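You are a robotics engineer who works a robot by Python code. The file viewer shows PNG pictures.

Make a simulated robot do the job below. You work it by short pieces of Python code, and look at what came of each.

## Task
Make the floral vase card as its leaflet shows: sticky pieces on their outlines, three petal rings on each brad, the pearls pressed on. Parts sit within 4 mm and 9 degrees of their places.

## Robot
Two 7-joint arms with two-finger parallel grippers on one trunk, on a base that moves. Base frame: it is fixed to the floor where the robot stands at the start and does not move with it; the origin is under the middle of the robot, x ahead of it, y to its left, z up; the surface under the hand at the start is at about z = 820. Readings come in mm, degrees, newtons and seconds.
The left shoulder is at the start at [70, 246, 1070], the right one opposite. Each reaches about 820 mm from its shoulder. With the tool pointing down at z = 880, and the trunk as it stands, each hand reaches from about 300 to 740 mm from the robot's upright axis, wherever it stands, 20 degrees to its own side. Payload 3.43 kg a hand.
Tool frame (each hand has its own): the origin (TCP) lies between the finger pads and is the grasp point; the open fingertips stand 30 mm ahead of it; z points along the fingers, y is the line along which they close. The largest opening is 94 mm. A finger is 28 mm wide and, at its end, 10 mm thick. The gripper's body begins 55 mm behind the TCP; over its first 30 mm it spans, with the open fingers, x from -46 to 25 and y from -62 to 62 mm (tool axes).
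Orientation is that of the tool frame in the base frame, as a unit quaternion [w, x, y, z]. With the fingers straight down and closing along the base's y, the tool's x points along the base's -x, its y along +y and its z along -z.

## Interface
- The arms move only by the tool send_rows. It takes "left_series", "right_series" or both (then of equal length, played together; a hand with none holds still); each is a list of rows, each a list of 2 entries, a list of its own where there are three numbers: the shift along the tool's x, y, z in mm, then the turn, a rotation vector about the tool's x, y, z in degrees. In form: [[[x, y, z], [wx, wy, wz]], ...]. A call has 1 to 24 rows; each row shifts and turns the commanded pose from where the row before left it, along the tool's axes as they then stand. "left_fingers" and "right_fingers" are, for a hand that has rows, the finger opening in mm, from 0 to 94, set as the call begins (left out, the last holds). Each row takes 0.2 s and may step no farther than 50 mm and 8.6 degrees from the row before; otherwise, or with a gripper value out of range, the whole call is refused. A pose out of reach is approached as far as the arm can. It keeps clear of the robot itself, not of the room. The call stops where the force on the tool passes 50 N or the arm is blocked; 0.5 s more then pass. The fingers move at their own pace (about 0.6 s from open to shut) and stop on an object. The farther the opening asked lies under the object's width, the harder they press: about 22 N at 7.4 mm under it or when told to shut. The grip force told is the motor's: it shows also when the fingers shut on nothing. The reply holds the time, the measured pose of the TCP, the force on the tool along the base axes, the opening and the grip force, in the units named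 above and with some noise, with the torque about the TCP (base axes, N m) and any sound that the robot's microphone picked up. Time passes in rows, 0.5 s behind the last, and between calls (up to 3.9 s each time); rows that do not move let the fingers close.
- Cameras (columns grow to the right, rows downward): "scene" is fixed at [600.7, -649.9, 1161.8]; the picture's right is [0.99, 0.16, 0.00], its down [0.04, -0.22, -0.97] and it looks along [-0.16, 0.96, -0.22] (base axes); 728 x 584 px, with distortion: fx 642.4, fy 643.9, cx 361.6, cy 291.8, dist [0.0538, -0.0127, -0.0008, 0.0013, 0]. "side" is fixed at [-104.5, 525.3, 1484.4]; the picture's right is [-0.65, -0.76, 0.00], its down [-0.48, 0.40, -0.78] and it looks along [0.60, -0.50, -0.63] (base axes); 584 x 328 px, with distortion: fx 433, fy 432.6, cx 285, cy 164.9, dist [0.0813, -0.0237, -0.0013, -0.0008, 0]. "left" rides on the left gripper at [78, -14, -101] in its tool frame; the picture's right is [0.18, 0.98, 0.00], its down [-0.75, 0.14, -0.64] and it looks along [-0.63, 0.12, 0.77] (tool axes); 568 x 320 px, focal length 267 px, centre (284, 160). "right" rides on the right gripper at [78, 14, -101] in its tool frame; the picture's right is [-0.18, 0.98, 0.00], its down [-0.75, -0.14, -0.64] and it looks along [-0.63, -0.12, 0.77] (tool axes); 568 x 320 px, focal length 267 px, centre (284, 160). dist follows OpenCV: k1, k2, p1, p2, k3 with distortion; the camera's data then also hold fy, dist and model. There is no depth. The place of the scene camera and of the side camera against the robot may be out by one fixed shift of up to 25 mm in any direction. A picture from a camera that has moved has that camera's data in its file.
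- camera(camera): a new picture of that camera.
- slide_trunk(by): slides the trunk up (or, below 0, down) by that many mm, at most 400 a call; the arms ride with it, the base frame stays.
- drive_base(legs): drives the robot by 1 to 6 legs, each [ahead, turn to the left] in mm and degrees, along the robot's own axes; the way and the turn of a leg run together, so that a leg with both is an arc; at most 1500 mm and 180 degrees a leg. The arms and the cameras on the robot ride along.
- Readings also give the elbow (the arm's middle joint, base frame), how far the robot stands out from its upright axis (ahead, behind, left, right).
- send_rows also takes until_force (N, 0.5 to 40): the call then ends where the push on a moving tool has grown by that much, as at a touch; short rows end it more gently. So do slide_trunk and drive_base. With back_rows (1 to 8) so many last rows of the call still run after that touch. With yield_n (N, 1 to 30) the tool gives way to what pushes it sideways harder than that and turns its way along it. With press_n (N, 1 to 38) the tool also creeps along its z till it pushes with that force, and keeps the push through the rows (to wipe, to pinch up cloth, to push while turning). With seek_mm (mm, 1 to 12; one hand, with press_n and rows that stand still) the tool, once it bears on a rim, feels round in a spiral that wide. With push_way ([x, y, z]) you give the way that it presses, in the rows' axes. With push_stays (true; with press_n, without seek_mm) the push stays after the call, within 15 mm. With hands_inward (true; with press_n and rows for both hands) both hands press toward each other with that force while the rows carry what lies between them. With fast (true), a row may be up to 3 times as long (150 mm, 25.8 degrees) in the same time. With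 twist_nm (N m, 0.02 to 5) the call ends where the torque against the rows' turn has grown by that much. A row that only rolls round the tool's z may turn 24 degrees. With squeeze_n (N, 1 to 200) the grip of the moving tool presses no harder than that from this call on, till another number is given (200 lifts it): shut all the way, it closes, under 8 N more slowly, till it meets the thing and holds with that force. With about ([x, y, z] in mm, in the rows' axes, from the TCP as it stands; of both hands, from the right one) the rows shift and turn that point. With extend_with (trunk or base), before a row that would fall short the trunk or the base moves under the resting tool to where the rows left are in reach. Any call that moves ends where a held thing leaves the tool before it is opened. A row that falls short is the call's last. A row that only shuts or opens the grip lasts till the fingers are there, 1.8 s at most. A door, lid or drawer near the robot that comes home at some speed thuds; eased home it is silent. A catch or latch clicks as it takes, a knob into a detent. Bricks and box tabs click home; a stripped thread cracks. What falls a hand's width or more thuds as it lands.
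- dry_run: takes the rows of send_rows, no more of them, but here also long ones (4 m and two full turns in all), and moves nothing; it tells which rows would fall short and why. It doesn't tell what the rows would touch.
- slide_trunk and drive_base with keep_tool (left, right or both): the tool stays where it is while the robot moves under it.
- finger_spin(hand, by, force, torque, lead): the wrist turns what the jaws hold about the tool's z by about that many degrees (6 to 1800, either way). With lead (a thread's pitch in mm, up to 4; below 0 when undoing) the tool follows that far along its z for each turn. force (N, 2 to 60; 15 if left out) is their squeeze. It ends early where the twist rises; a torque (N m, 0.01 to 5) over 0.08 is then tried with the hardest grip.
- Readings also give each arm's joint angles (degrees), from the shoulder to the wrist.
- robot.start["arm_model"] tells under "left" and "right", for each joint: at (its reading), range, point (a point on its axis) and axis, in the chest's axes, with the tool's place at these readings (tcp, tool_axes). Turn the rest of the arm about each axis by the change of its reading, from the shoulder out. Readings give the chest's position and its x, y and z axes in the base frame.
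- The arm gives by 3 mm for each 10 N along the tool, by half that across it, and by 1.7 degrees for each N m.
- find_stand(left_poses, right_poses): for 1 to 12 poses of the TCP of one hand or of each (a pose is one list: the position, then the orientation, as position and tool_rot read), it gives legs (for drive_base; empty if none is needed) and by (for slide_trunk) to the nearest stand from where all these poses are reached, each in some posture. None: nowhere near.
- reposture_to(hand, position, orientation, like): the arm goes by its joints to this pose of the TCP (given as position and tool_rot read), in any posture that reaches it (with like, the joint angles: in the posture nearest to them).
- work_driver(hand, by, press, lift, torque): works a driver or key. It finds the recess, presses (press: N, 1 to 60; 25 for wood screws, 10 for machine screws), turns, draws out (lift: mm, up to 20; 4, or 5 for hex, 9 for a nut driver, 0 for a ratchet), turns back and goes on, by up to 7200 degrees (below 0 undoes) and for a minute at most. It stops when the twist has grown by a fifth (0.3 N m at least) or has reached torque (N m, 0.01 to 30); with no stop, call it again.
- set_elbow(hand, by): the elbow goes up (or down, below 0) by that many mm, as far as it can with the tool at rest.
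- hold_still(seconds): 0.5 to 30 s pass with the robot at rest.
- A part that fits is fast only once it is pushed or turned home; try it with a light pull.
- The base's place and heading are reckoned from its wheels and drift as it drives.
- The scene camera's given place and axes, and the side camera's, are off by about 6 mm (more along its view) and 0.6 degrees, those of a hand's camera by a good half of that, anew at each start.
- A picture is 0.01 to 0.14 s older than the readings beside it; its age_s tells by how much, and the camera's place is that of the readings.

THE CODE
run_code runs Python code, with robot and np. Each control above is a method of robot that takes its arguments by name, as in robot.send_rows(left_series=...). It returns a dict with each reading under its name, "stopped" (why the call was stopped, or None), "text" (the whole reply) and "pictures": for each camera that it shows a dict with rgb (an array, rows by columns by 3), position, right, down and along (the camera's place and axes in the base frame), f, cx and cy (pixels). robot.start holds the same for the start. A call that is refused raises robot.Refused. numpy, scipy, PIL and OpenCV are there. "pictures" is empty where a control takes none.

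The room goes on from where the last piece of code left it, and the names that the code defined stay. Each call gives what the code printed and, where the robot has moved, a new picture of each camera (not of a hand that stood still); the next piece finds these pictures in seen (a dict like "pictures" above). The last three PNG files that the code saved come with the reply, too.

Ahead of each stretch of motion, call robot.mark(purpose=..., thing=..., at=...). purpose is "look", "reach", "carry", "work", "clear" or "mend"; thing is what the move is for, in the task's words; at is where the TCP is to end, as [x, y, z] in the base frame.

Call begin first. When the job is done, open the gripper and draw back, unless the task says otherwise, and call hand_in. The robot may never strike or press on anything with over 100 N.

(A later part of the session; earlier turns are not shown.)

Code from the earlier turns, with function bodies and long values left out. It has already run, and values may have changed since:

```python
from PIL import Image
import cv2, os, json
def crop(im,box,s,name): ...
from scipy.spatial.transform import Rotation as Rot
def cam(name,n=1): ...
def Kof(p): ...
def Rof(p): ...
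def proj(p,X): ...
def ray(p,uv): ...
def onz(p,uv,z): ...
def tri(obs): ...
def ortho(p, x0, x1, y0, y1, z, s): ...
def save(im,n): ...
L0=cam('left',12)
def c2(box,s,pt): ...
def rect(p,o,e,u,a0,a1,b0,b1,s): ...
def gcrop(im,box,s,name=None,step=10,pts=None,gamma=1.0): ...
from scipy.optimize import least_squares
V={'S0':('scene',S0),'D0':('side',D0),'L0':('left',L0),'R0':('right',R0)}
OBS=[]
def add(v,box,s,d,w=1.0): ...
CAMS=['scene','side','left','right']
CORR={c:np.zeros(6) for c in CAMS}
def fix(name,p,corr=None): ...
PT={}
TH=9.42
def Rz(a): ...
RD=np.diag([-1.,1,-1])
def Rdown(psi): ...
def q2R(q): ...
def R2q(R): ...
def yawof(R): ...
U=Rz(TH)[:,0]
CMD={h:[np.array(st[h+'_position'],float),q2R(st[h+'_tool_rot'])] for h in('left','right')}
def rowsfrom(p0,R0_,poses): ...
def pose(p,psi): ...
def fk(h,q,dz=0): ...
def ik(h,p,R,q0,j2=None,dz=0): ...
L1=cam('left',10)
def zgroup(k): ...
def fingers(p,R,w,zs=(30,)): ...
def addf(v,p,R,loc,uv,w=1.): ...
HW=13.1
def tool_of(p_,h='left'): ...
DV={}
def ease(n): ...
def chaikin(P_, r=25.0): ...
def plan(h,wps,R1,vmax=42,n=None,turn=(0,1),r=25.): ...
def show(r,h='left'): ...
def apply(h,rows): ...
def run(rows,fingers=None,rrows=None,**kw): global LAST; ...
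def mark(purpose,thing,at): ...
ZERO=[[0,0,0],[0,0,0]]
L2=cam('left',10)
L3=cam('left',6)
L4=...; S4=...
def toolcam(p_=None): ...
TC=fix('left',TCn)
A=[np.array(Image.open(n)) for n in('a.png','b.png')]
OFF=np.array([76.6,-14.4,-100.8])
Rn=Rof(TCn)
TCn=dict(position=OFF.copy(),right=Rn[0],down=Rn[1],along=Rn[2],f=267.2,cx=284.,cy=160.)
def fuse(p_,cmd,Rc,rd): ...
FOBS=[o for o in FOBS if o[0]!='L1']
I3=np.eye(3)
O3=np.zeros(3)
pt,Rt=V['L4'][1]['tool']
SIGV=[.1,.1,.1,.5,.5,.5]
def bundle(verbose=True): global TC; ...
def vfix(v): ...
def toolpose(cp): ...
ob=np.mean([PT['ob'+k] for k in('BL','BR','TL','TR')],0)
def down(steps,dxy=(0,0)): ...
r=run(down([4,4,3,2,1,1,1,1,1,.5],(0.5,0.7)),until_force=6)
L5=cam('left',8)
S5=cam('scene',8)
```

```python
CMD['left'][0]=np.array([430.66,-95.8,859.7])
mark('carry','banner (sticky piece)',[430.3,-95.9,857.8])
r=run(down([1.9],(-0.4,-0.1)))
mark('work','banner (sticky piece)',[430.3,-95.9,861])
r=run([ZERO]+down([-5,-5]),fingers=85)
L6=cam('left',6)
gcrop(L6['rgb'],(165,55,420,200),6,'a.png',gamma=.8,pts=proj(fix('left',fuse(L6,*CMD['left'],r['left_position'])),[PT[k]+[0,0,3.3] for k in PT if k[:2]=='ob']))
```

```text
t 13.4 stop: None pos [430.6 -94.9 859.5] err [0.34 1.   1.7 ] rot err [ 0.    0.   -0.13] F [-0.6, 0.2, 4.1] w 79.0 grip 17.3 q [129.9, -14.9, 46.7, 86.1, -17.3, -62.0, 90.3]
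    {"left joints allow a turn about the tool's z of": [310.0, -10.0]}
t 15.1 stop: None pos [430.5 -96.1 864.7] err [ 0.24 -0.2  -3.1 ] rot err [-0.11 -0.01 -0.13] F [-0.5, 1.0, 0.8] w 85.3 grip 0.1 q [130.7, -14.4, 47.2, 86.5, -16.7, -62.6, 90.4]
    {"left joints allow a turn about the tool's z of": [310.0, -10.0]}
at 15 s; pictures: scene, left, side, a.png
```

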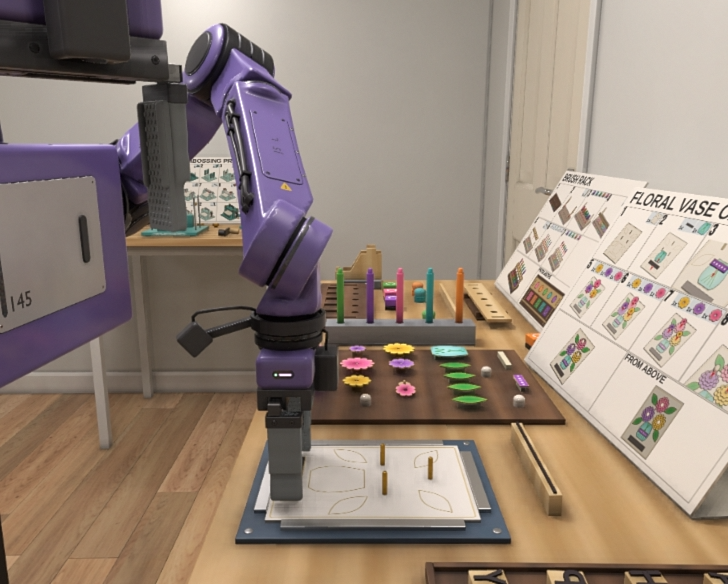

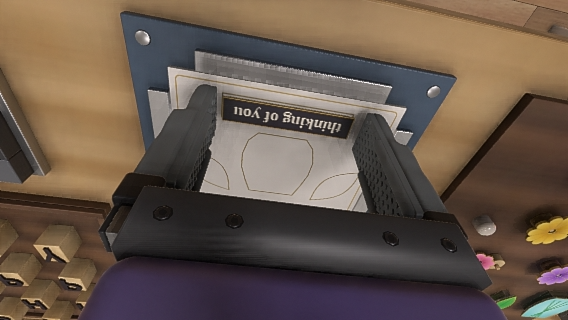

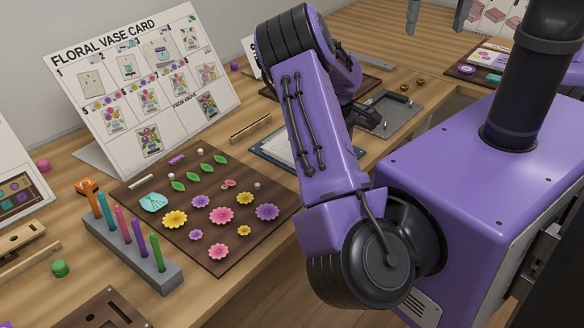

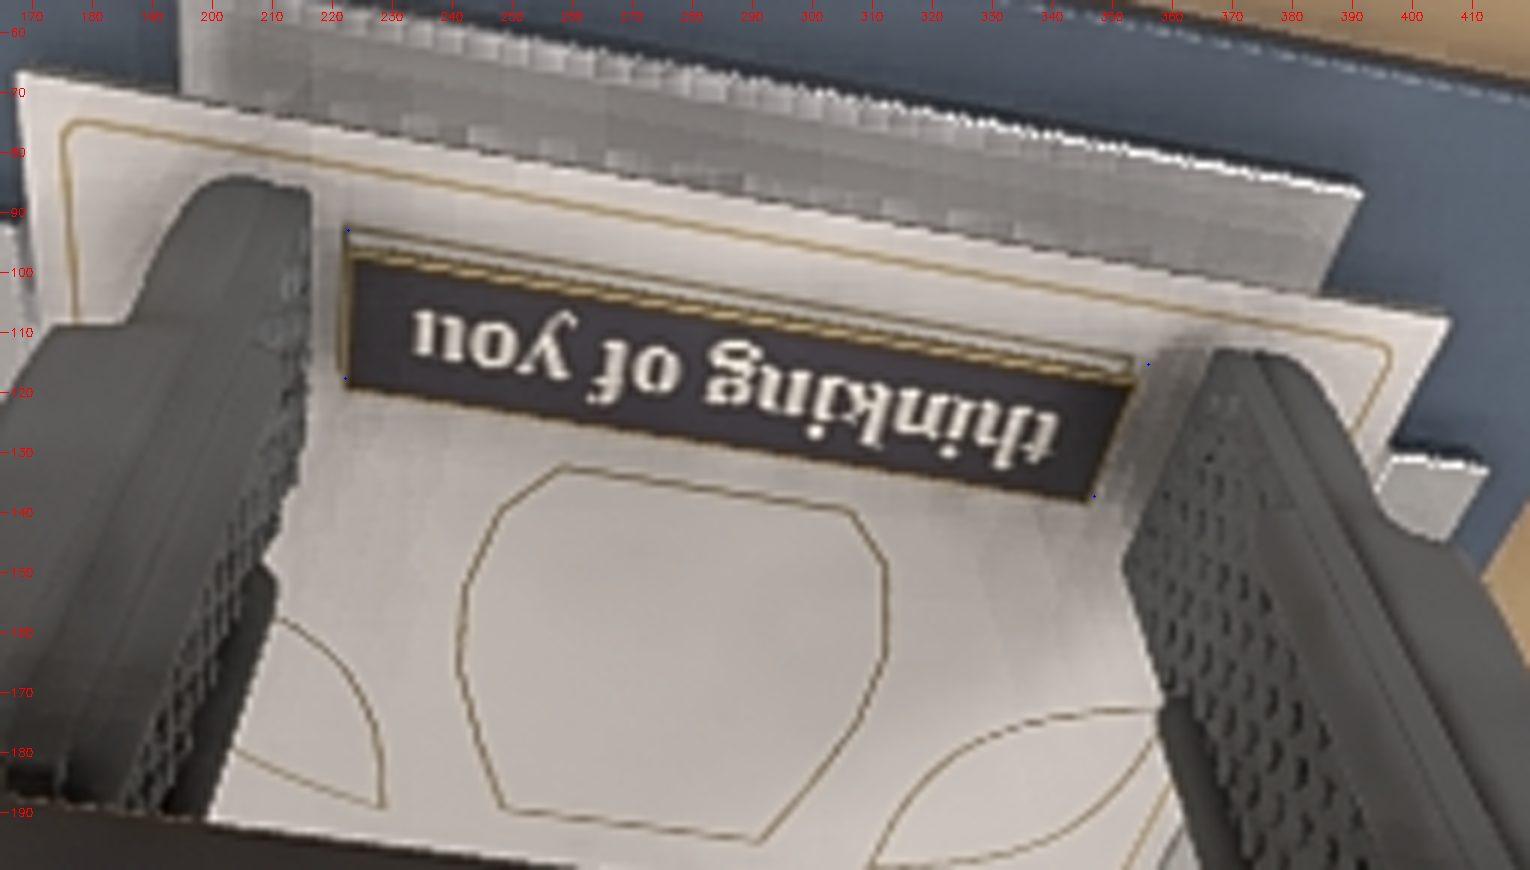

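```python
def pnp(p_,pts,uvs,prior,sig=(.12,.12,.12,3,3,3)):
    base=fix('left',prior); X=np.array([PT[k] if isinstance(k,str) else k for k in pts]); uvs=np.array(uvs,float)
    f=lambda c: np.r_[(proj(fix('left',base,c),X)-uvs).ravel()/.3,c/np.array(sig)]
    s=least_squares(f,np.zeros(6)); cp=fix('left',base,s.x); cp['rgb']=p_['rgb']
    return cp,np.abs(s.fun[:-6]).max()*.3
def rawtool(p_):
    R=Rof(p_).T@Rn; return p_['position']-R@OFF
b_=(165,55)
c6,e6=pnp(L6,['cBR','cBL','obBR','obBL','ovBR','ovBL','ovTR','ovTL','oBRi'],[c2(b_,6,q) for q in [(15,70),(1450,319),(345,229),(1134,357),(565,465),(851,511),(502,807),(759,841),(385,808)]],fuse(L6,*CMD['left'],r['left_position']))
print(toolpose(c6)[0],e6,rawtool(L6))
c5,e5=pnp(L5,['cBL','obBL','ovBR','ovBL','ovTR'],[c2(b_,6,q) for q in [(1480,346),(1149,385),(563,494),(857,541),(499,842)]],fuse(L5,[430.6,-95.8,859],Rdown(TH),[430.6,-94.9,859.6]))
print(toolpose(c5)[0],e5,rawtool(L5))
print(onz(c6,[c2(b_,6,q) for q in[(347,253),(343,390),(1139,385),(1091,505)]],831.0)); print([PT['ob'+k] for k in('BR','TR','BL','TL')])
print(r['text'])
```

```text
[428.69 -95.54 866.1 ] 0.5228458553089865 [429.45 -95.5  865.39]
[429.43 -95.65 859.76] 0.5433953074286251 [429.84 -95.81 858.91]
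[[ 430.1  -136.21  831.  ]
 [ 445.22 -133.52  831.  ]
 [ 417.25  -57.83  831.  ]
 [ 432.15  -55.2   831.  ]]
[array([ 429.4 , -136.95,  827.33]), array([ 445.52, -133.97,  827.33]), array([416.36, -58.29, 827.33]), array([432.59, -55.58, 827.33])]
t: 15.1
left_position: [430.5, -96.1, 864.7]
left_tool_rot: [0.0, -0.081, 0.997, -0.001]
left_force: [-0.5, 1.0, 0.8]
left_torque: [-0.03, -0.01, 0.03]
left_gripper_width: 85.3
left_finger_force: 0.1
left_joint angles: [130.7, -14.4, 47.2, 86.5, -16.7, -62.6, 90.4]
left_elbow: [292.7, 153.0, 1234.8]
right_position: [379.7, -329.1, 1131.6]
right_tool_rot: [0.002, 0.3, 0.954, 0.0]
right_force: [-0.3, -0.1, 0.2]
right_torque: [-0.04, 0.01, -0.02]
right_gripper_width: 94.0
right_finger_force: 0.1
right_joint angles: [163.8, 67.5, 49.9, 110.4, 68.1, 141.6, -160.9]
right_elbow: [123.9, -502.5, 1193.3]
left joints allow a turn about the tool's z of: [310.0, -10.0]
trunk travel left (down, up): [-651.0, 189.0]
robot x, y, heading: [-1.3, 1.5, -0.0]
stands out: [485.0, 272.0, 312.0, 581.0]
chest position: [-0.4, 0.9, 1071.0]
chest axes: [[1.0, 0.0, 0.0], [0.0, 1.0, 0.0003], [0.0, -0.0003, 1.0]]
at 15 s; pictures: none, as the robot has not moved
```

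```python
mark('work','banner (sticky piece)',[430,-95.7,862])
r=run([ZERO]*8,fingers=36,press_n=12)
print(r['text'][-400:])
L7=cam('left',6); S7=cam('scene',6)
print(rawtool(L7))
gcrop(L7['rgb'],(165,55,420,200),6,'a.png',gamma=.8)
gcrop(S7['rgb'],(255,430,335,520),10,'b.png',gamma=.8)
```

```text
t 17.0 stop: None pos [430.3 -95.7 860.8] err [ 0.04  0.2  -7.  ] rot err [-0.1  -0.12 -0.13] F [-0.1, 2.3, 12.9] w 35.7 grip 0.1 q [130.3, -14.9, 46.7, 86.1, -16.8, -62.0, 90.2]
    {'left_mean force': [-0.41, 0.89, 8.72], 'right_mean force': [-0.09, -0.09, -0.04], "left joints allow a turn about the tool's z of": [310.0, -10.0]}
oint angles: [163.8, 67.5, 49.9, 110.4, 68.1, 141.6, -160.9]
right_elbow: [123.9, -502.5, 1193.3]
left joints allow a turn about the tool's z of: [310.0, -10.0]
trunk travel left (down, up): [-651.0, 189.0]
robot x, y, heading: [-1.3, 1.5, -0.0]
stands out: [484.0, 272.0, 313.0, 580.0]
chest position: [-0.9, 0.4, 1070.2]
chest axes: [[1.0, 0.0, 0.0011], [0.0, 1.0, -0.0003], [-0.0011, 0.0003, 1.0]]
[428.67 -97.05 862.35]
at 17 s; pictures: scene, left, side, a.png, b.png
```

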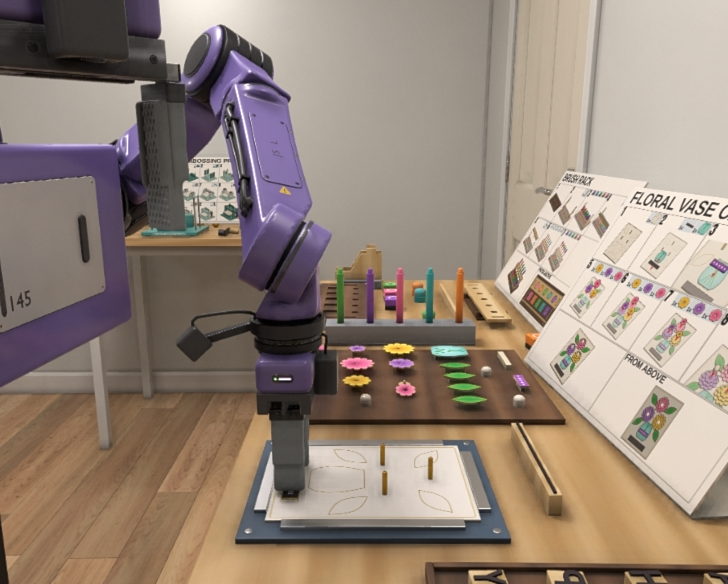

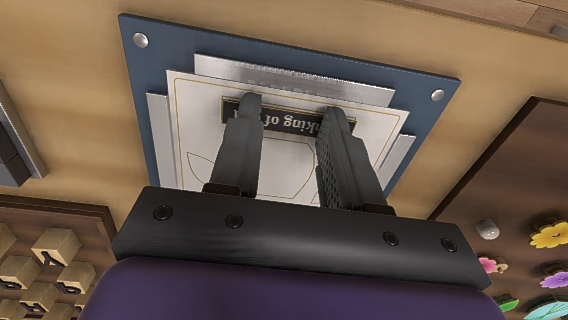

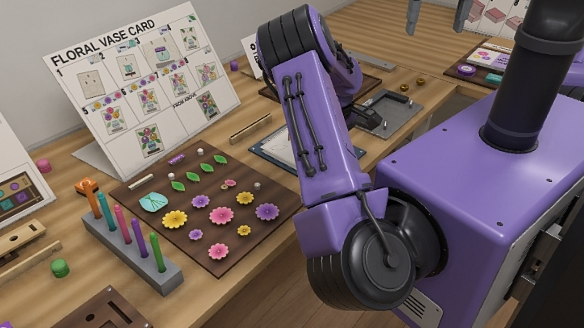

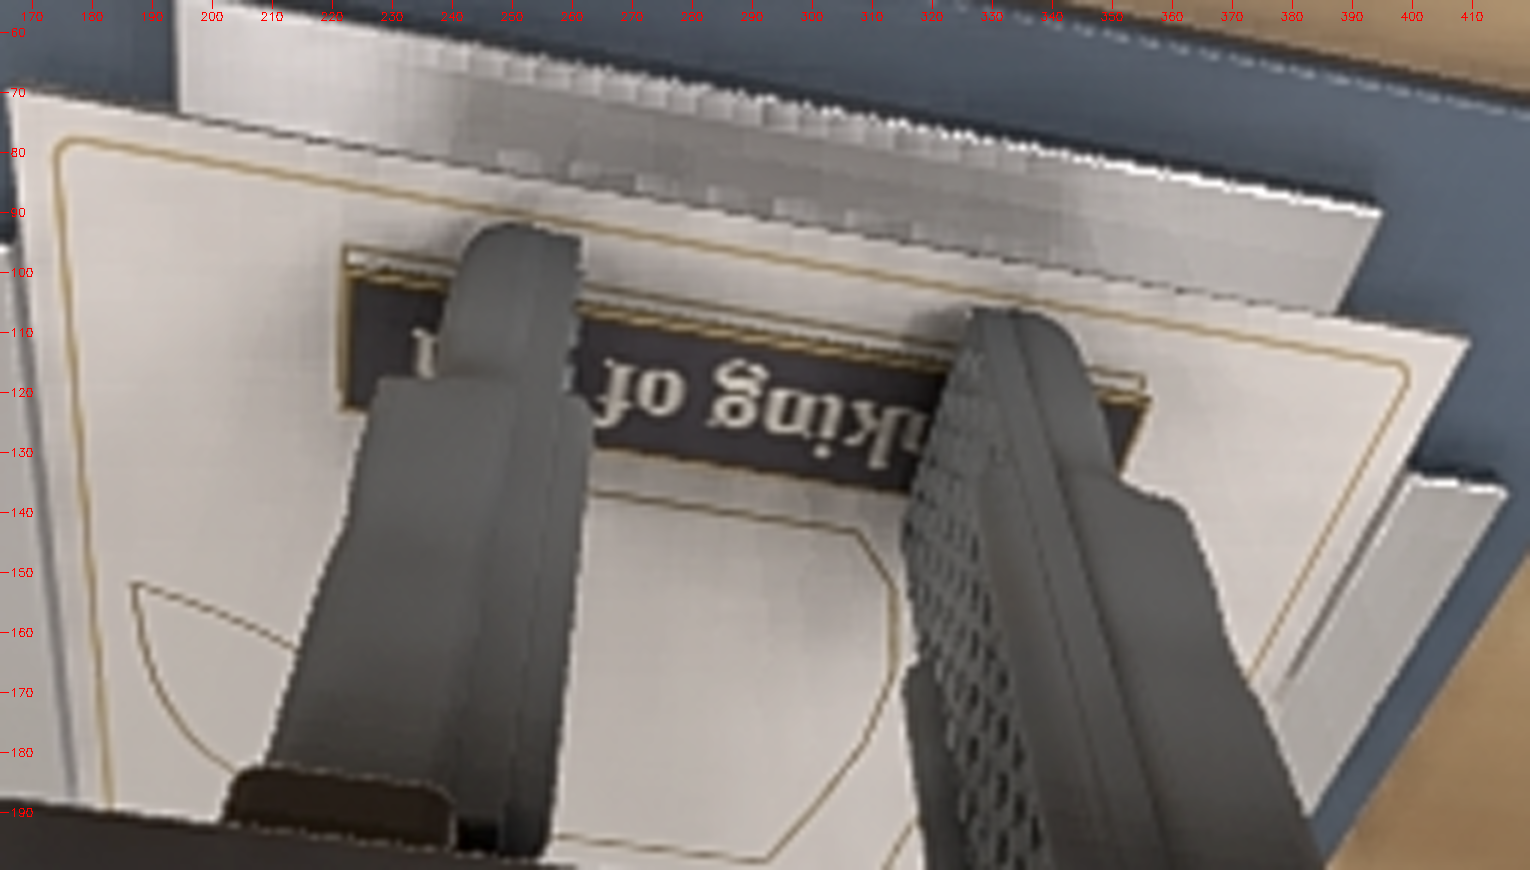

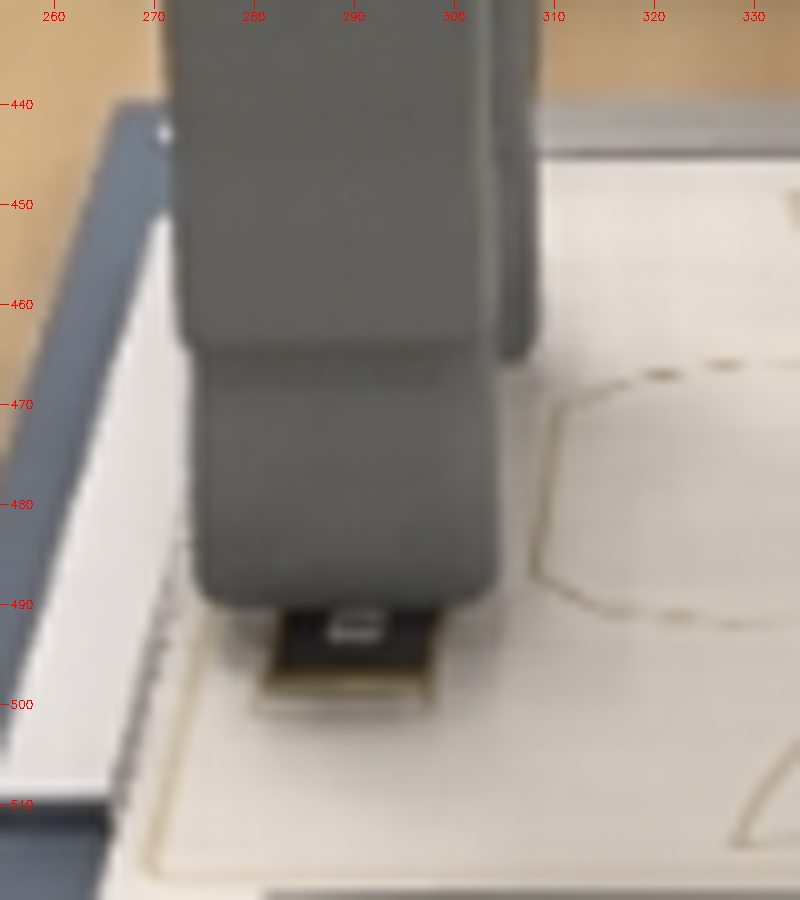

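```python
CMD['left'][0]=np.array([430.0,-96.0,861.3])
vc=np.mean([PT['v'+k] for k in('BL','BR','TL','TR')],0); ov=np.mean([PT['ov'+k] for k in('BL','BR','TL','TR')],0); print(vc,ov)
def travel(tgt,psi,zc=900.,fingers=None,r_=25.,check=True,extra=None,vmax=44,turn=(.1,.9),**kw):
    p0=CMD['left'][0]; tgt=np.array(tgt,float)
    w=[np.array([p0[0],p0[1],max(zc,p0[2])]),np.array([tgt[0],tgt[1],max(zc,tgt[2])])]
    w=[q for q in w if np.linalg.norm(q-p0)>.5 and np.linalg.norm(q-tgt)>.5]+[tgt]
    rows=plan('left',w,Rdown(psi),r=r_,vmax=vmax,turn=turn)
    if extra: rows=extra+rows
    if check:
        t=robot.dry_run(left_series=rows)['text']
        if not t.startswith('every'): print('NOT RUN',t); return None
    return run(rows,fingers=fingers,**kw)
tgt=vc-4*U+[0,0,30+12]
mark('reach','vase (sticky piece)',tgt)
r=travel(tgt,TH,zc=905,fingers=60)
L8=cam('left',8); F8=fuse(L8,*CMD['left'],r['left_position']); print(rawtool(L8)-CMD['left'][0])
gcrop(L8['rgb'],(190,40,400,210),7,'a.png',gamma=.7,pts=proj(fix('left',F8),[PT[k] for k in PT if k[0]=='v']))
```

```text
[570.25 297.96 837.79] [473.22 -89.35 827.33]
t 20.3 stop: None pos [565.8 296.4 872.7] err [-0.51 -0.91 -7.09] rot err [-0.1  -0.12 -0.13] F [-0.5, -0.2, 0.4] w 60.1 grip 0.1 q [130.1, 32.4, 25.9, 85.7, -28.3, -70.8, 51.0]
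    {"left joints allow a turn about the tool's z of": [250.0, -170.0]}
[-0.7  -0.43 -7.67]
at 20 s; pictures: scene, left, side, a.png
```

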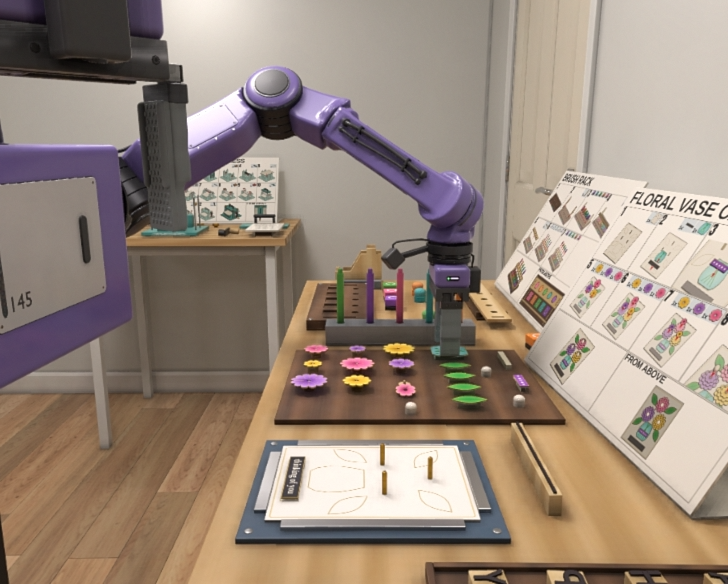

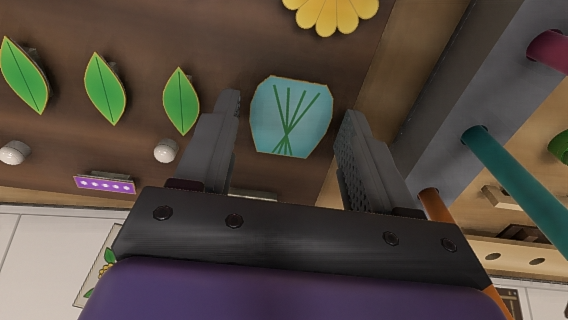

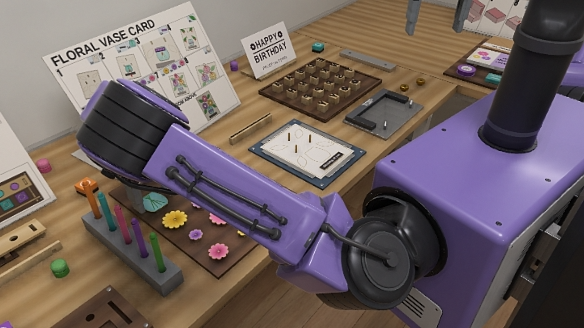

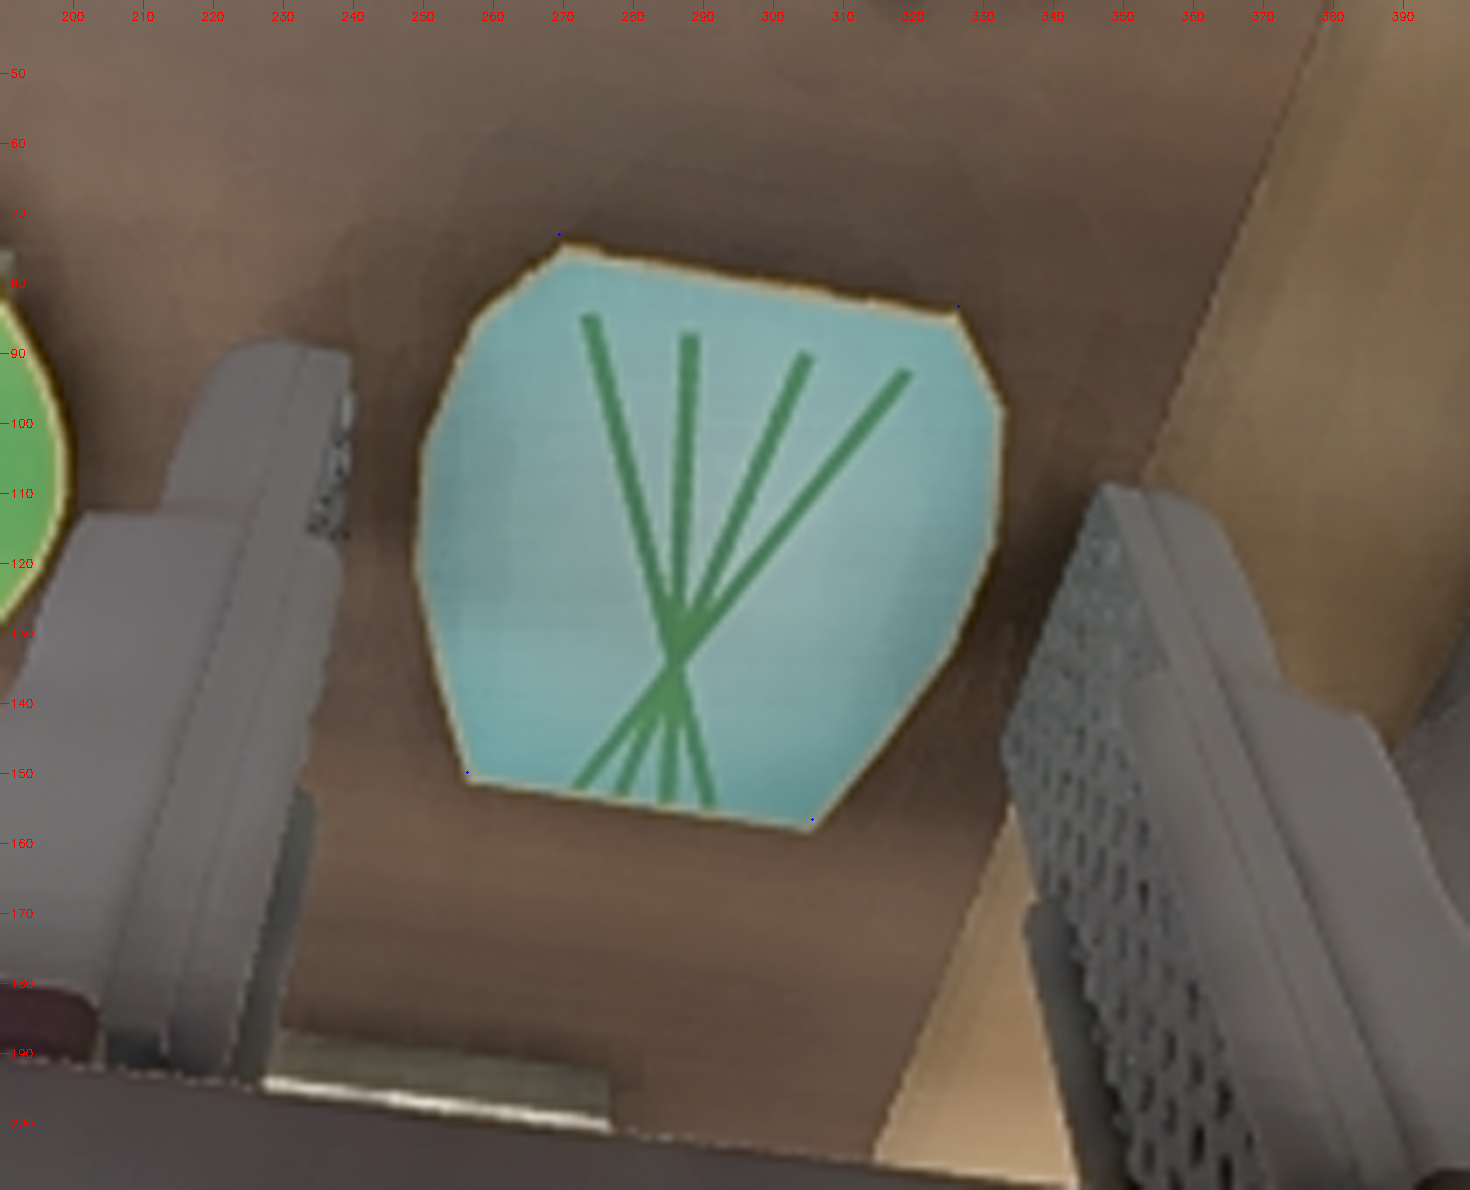

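```python
S8=cam('scene',8); D8=cam('side',6)
a=gcrop(S7['rgb'],(270,335,570,430),5,gamma=.7); b=gcrop(S8['rgb'],(270,335,570,430),5,gamma=.7)
save(np.vstack([a,b]),'a.png')
gcrop(S8['rgb'],(390,375,430,420),18,'b.png',gamma=.7)
print(r['text'])
print(onz(fix('scene',S8),[(365,404),(410.5,413)],826))
```

```text
t: 20.3
left_position: [565.8, 296.4, 872.7]
left_tool_rot: [0.001, -0.081, 0.997, -0.001]
left_force: [-0.5, -0.2, 0.4]
left_torque: [0.02, 0.03, -0.01]
left_gripper_width: 60.1
left_finger_force: 0.1
left_joint angles: [130.1, 32.4, 25.9, 85.7, -28.3, -70.8, 51.0]
left_elbow: [279.5, 389.8, 1213.0]
right_position: [380.7, -328.4, 1129.7]
right_tool_rot: [0.002, 0.3, 0.954, 0.0]
right_force: [-0.2, -0.1, 0.4]
right_torque: [-0.01, 0.0, 0.02]
right_gripper_width: 94.0
right_finger_force: 0.0
right_joint angles: [163.9, 67.4, 49.9, 110.3, 68.1, 141.7, -161.0]
right_elbow: [122.8, -505.4, 1190.3]
left joints allow a turn about the tool's z of: [250.0, -170.0]
trunk travel left (down, up): [-650.0, 190.0]
robot x, y, heading: [-1.3, 1.5, -0.0]
stands out: [626.0, 272.0, 467.0, 581.0]
chest position: [-0.0, -0.2, 1070.2]
chest axes: [[1.0, 0.0, -0.0001], [0.0, 1.0, 0.0001], [0.0001, -0.0001, 1.0]]
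[[471.75  99.13 826.  ]
 [531.28  80.92 826.  ]]
at 20 s; pictures: a.png, b.png
```

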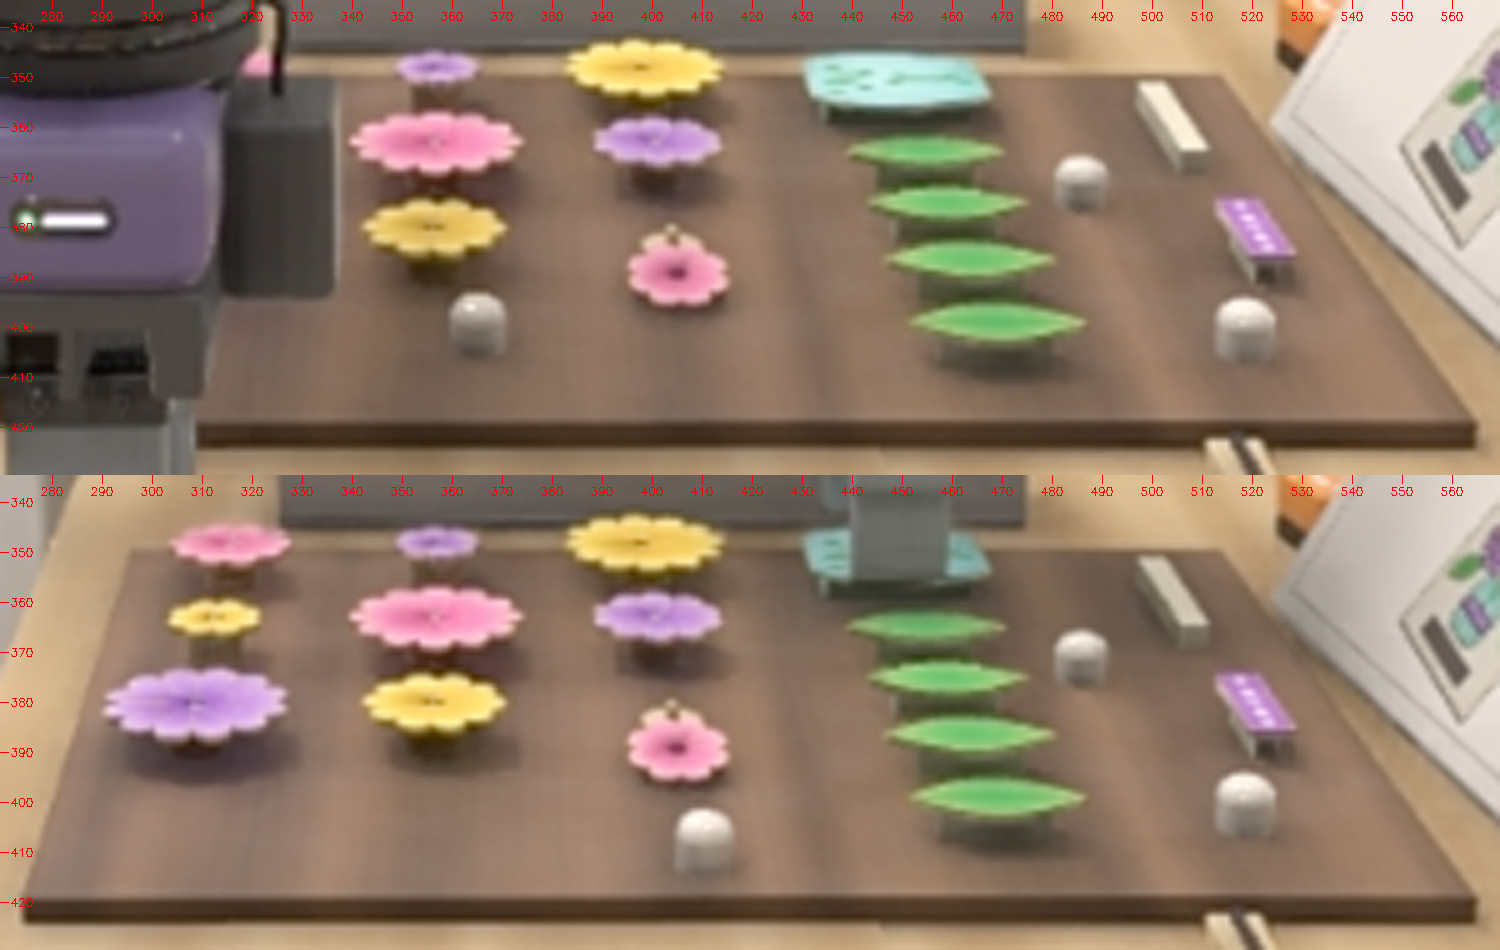

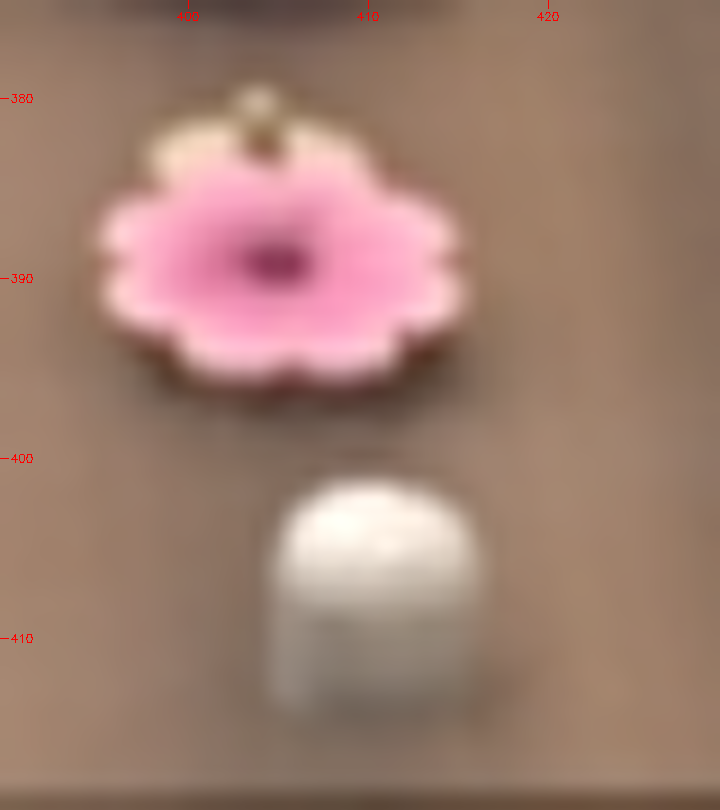

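```python
CMD['left'][0]=np.array([565.8,296.7,872.5])
F8=fuse(L8,*CMD['left'],r['left_position']); V['L8']=('left',F8)
add('L8',(190,40),7,dict(vBR=(564,243),vBL=(959,313),vTR=(467,783),vTL=(813,833)))
gcrop(L8['rgb'],(0,25,210,200),7,'a.png',gamma=.7,pts=proj(fix('left',F8),[PT[k] for k in PT if k[0]=='l' or k[:2]=='ri']))
im=ortho(fix('left',F8),530,610,258,338,837.8,10); save(im,'b.png')
```

```text
at 20 s; pictures: a.png, b.png
```

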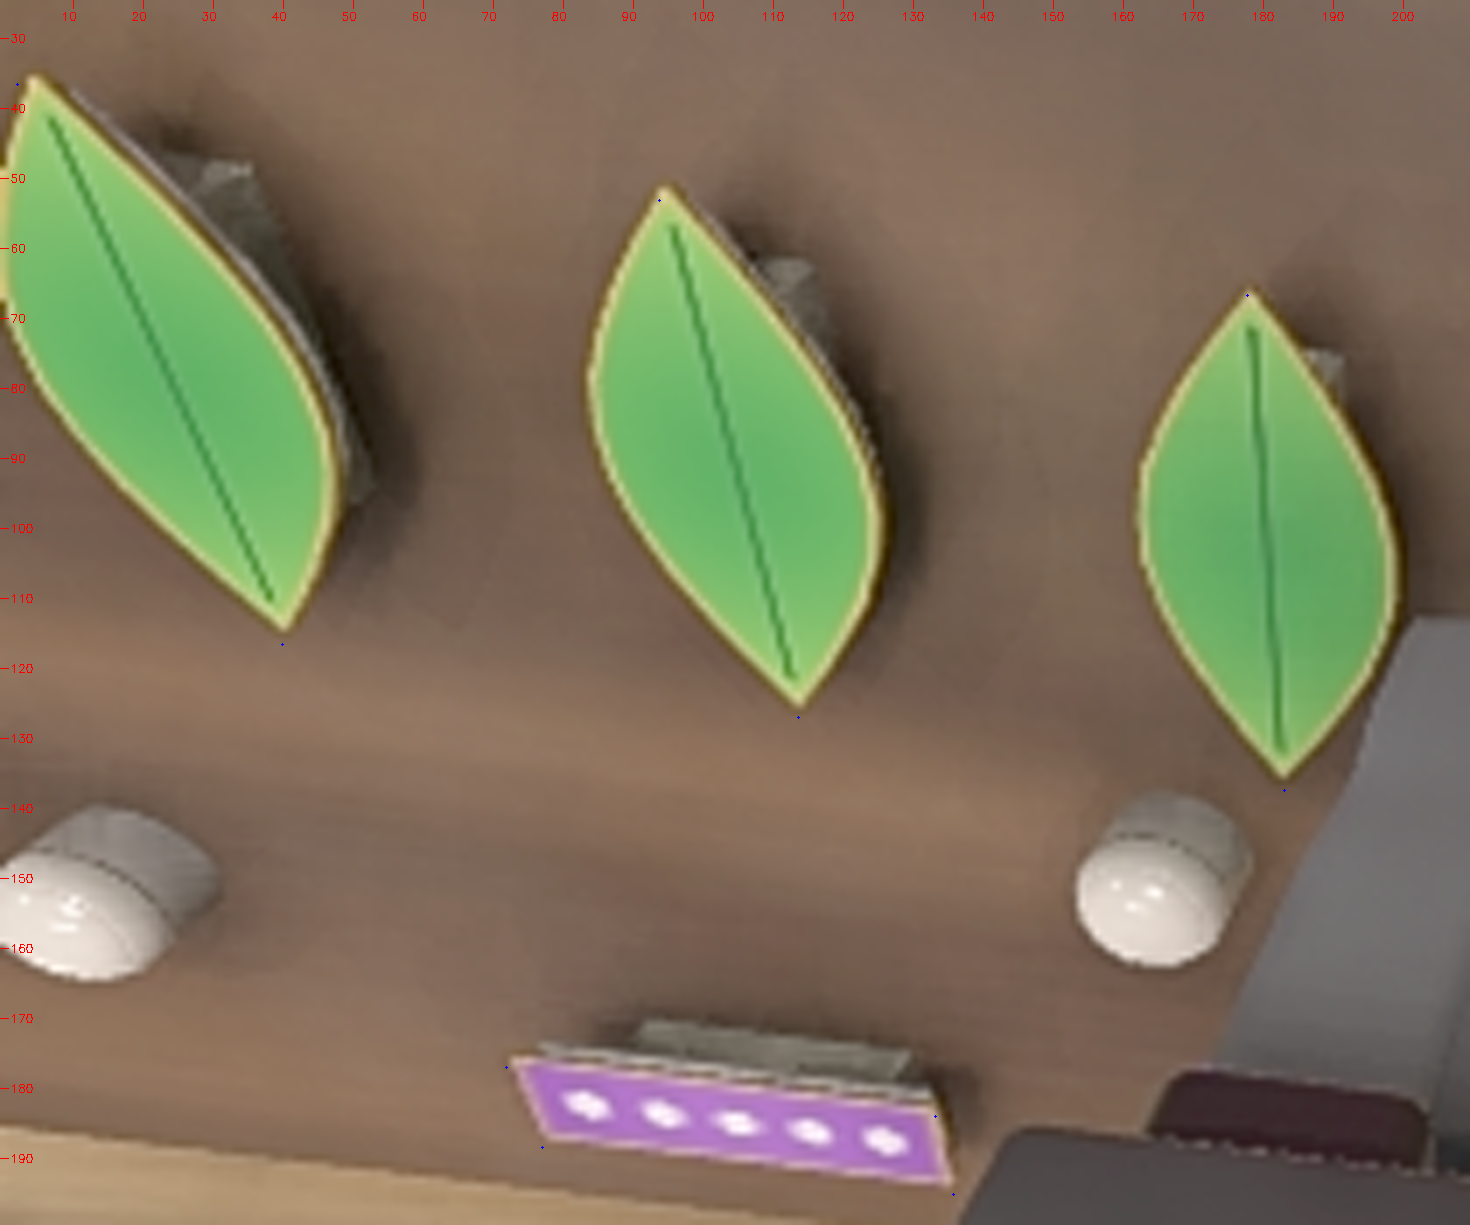

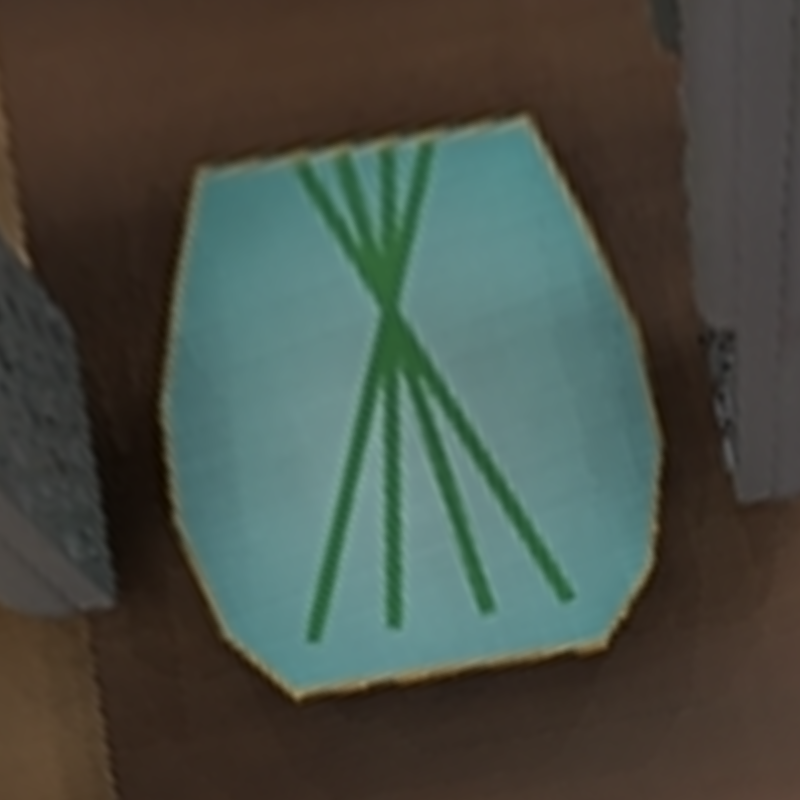

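```python
add('L8',(0,25),7,dict(l2b=(33,70),l2t=(285,634),l3b=(663,181),l3t=(800,711),l4b=(1250,283),l4t=(1284,782),riBR=(507,1056),riTR=(548,1139),riBL=(936,1107),riTL=(952,1186)))
s=bundle()
pv,Rv=toolpose(vfix('L8')); print(pv,yawof(Rv))
vc=np.mean([PT['v'+k] for k in('BL','BR','TL','TR')],0); d=PT['vTL']+PT['vTR']-PT['vBL']-PT['vBR']; print(vc,np.degrees(np.arctan2(d[1],d[0])))
want=vc-5*U+[0,0,30-2.1]; delta=want-pv; print(delta)
```

```text
scene [ 0.28  0.09 -0.07 -9.02 10.13 -1.67]
side [ 0.26  0.03 -0.18 16.64 11.2   0.92]
left [ 0.12 -0.19 -0.11 -4.04 -1.06 -6.86]
right [ 0.11  0.16 -0.25 -0.94 -2.38  7.28]
L0 [ 0.04 -0.01  0.03 -0.22  0.14 -0.32]
R0 [ 0.05  0.   -0.02  0.06  0.38 -0.75]
L1 [-0.02 -0.   -0.02  0.04 -0.11 -0.25]
L2 [-0.02 -0.02 -0.05 -0.13 -0.51  0.56]
L3 [-0.09 -0.03  0.    0.29 -0.94 -0.45]
L4 [-0.02 -0.   -0.04  0.14 -0.57 -1.22]
L8 [ 0.    0.01  0.02  0.05  0.71 -0.36]
{'S0': 0.21, 'D0': 0.2, 'L0': 0.19, 'R0': 0.19, 'L1': 0.16, 'L2': 0.14, 'L3': 0.15, 'L4': 0.13, 'L8': 0.17}
big []
fing [('S1', [-0.8, -0.3]), ('S1', [-1.3, -0.3]), ('S1', [0.0, -0.2]), ('R0', [0.4, 0.5]), ('R0', [0.1, -1.0]), ('R0', [-0.2, 0.5]), ('R0', [-0.4, -0.7]), ('TC', [-0.6, 0.2]), ('TC', [-0.6, -0.6]), ('TC', [0.5, 0.9]), ('TC', [0.4, -1.2]), ('TC', [-0.7, 0.4]), ('TC', [0.1, -1.2]), ('TC', [0.8, 1.2]), ('S4', [-0.7, -0.6])]
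{'PiS': 833.4, 'ba': 836.8, 'brad': 850.3, 'card': 827.3, 'leaf': 837.1, 'ri': 837.1, 'ring': 839.0, 'screw': 824.5, 'tray': 825.4, 'vase': 837.6}
[566.03 296.8  873.19] 9.316561057015557
[570.11 297.88 837.61] 9.566142767655654
[-0.86  0.26 -7.68]
at 20 s; pictures: none, as the robot has not moved
```

```python
def nudge(d,psi=None,vmax=6,fingers=None,extra=None,**kw):
    R=CMD['left'][1] if psi is None else Rdown(psi)
    rows=plan('left',[CMD['left'][0]+np.array(d,float)],R,vmax=vmax)
    return run(rows+(extra or []),fingers=fingers,**kw)
mark('reach','vase (sticky piece)',want)
r=nudge([-0.8,0.2,-7.5])
r=run([ZERO],fingers=43)
L9=cam('left',6)
gcrop(L9['rgb'],(215,60,370,180),8,'a.png',gamma=.7)
if r['left_gripper_width']>47:
    ov=np.mean([PT['ov'+k] for k in('BL','BR','TL','TR')],0)
    tgt=ov-5*U+[0,0,30+14]
    mark('carry','vase (sticky piece)',ov-5*U+[0,0,32])
    r=travel(tgt,TH,zc=905)
    L10=cam('left',8); F10=fuse(L10,*CMD['left'],r['left_position']); S10=cam('scene',8)
    gcrop(L10['rgb'],(150,20,430,210),6,'b.png',gamma=.8,pts=proj(fix('left',F10),[PT[k] for k in PT if k[0] in'oc' or k[:2] in('bL','bR','bT')]))
    gcrop(S10['rgb'],(290,420,390,520),9,'c.png',gamma=.8)
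```

```text
t 21.1 stop: None pos [566.1 297.  867.7] err [1.1 0.1 2.7] rot err [-0.1  -0.12 -0.13] F [0.9, -0.4, 0.4] w 60.1 grip 0.0 q [129.7, 32.4, 25.7, 86.1, -28.9, -69.7, 50.9]
    {"left joints allow a turn about the tool's z of": [250.0, -170.0]}
t 21.8 stop: None pos [565.8 297.5 867.6] err [0.8 0.6 2.6] rot err [ 0.01 -0.11 -0.13] F [-1.6, 1.6, 0.0] w 49.0 grip 17.5 q [129.6, 32.3, 25.6, 86.0, -28.9, -69.8, 50.9]
    {'left_mean force': [-0.5, 0.87, 0.39], 'right_mean force': [-0.25, 0.23, 0.29], "left joints allow a turn about the tool's z of": [250.0, -170.0]}
t 24.9 stop: None pos [468.1 -90.9 874.8] err [-0.18 -0.66  3.52] rot err [ 0.01 -0.11 -0.13] F [0.0, -0.9, -0.1] w 48.9 grip 17.5 q [128.2, -14.4, 44.9, 78.8, -13.5, -67.5, 86.2]
    {"left joints allow a turn about the tool's z of": [300.0, -20.0]}
at 25 s; pictures: scene, left, side, a.png, b.png, c.png
```

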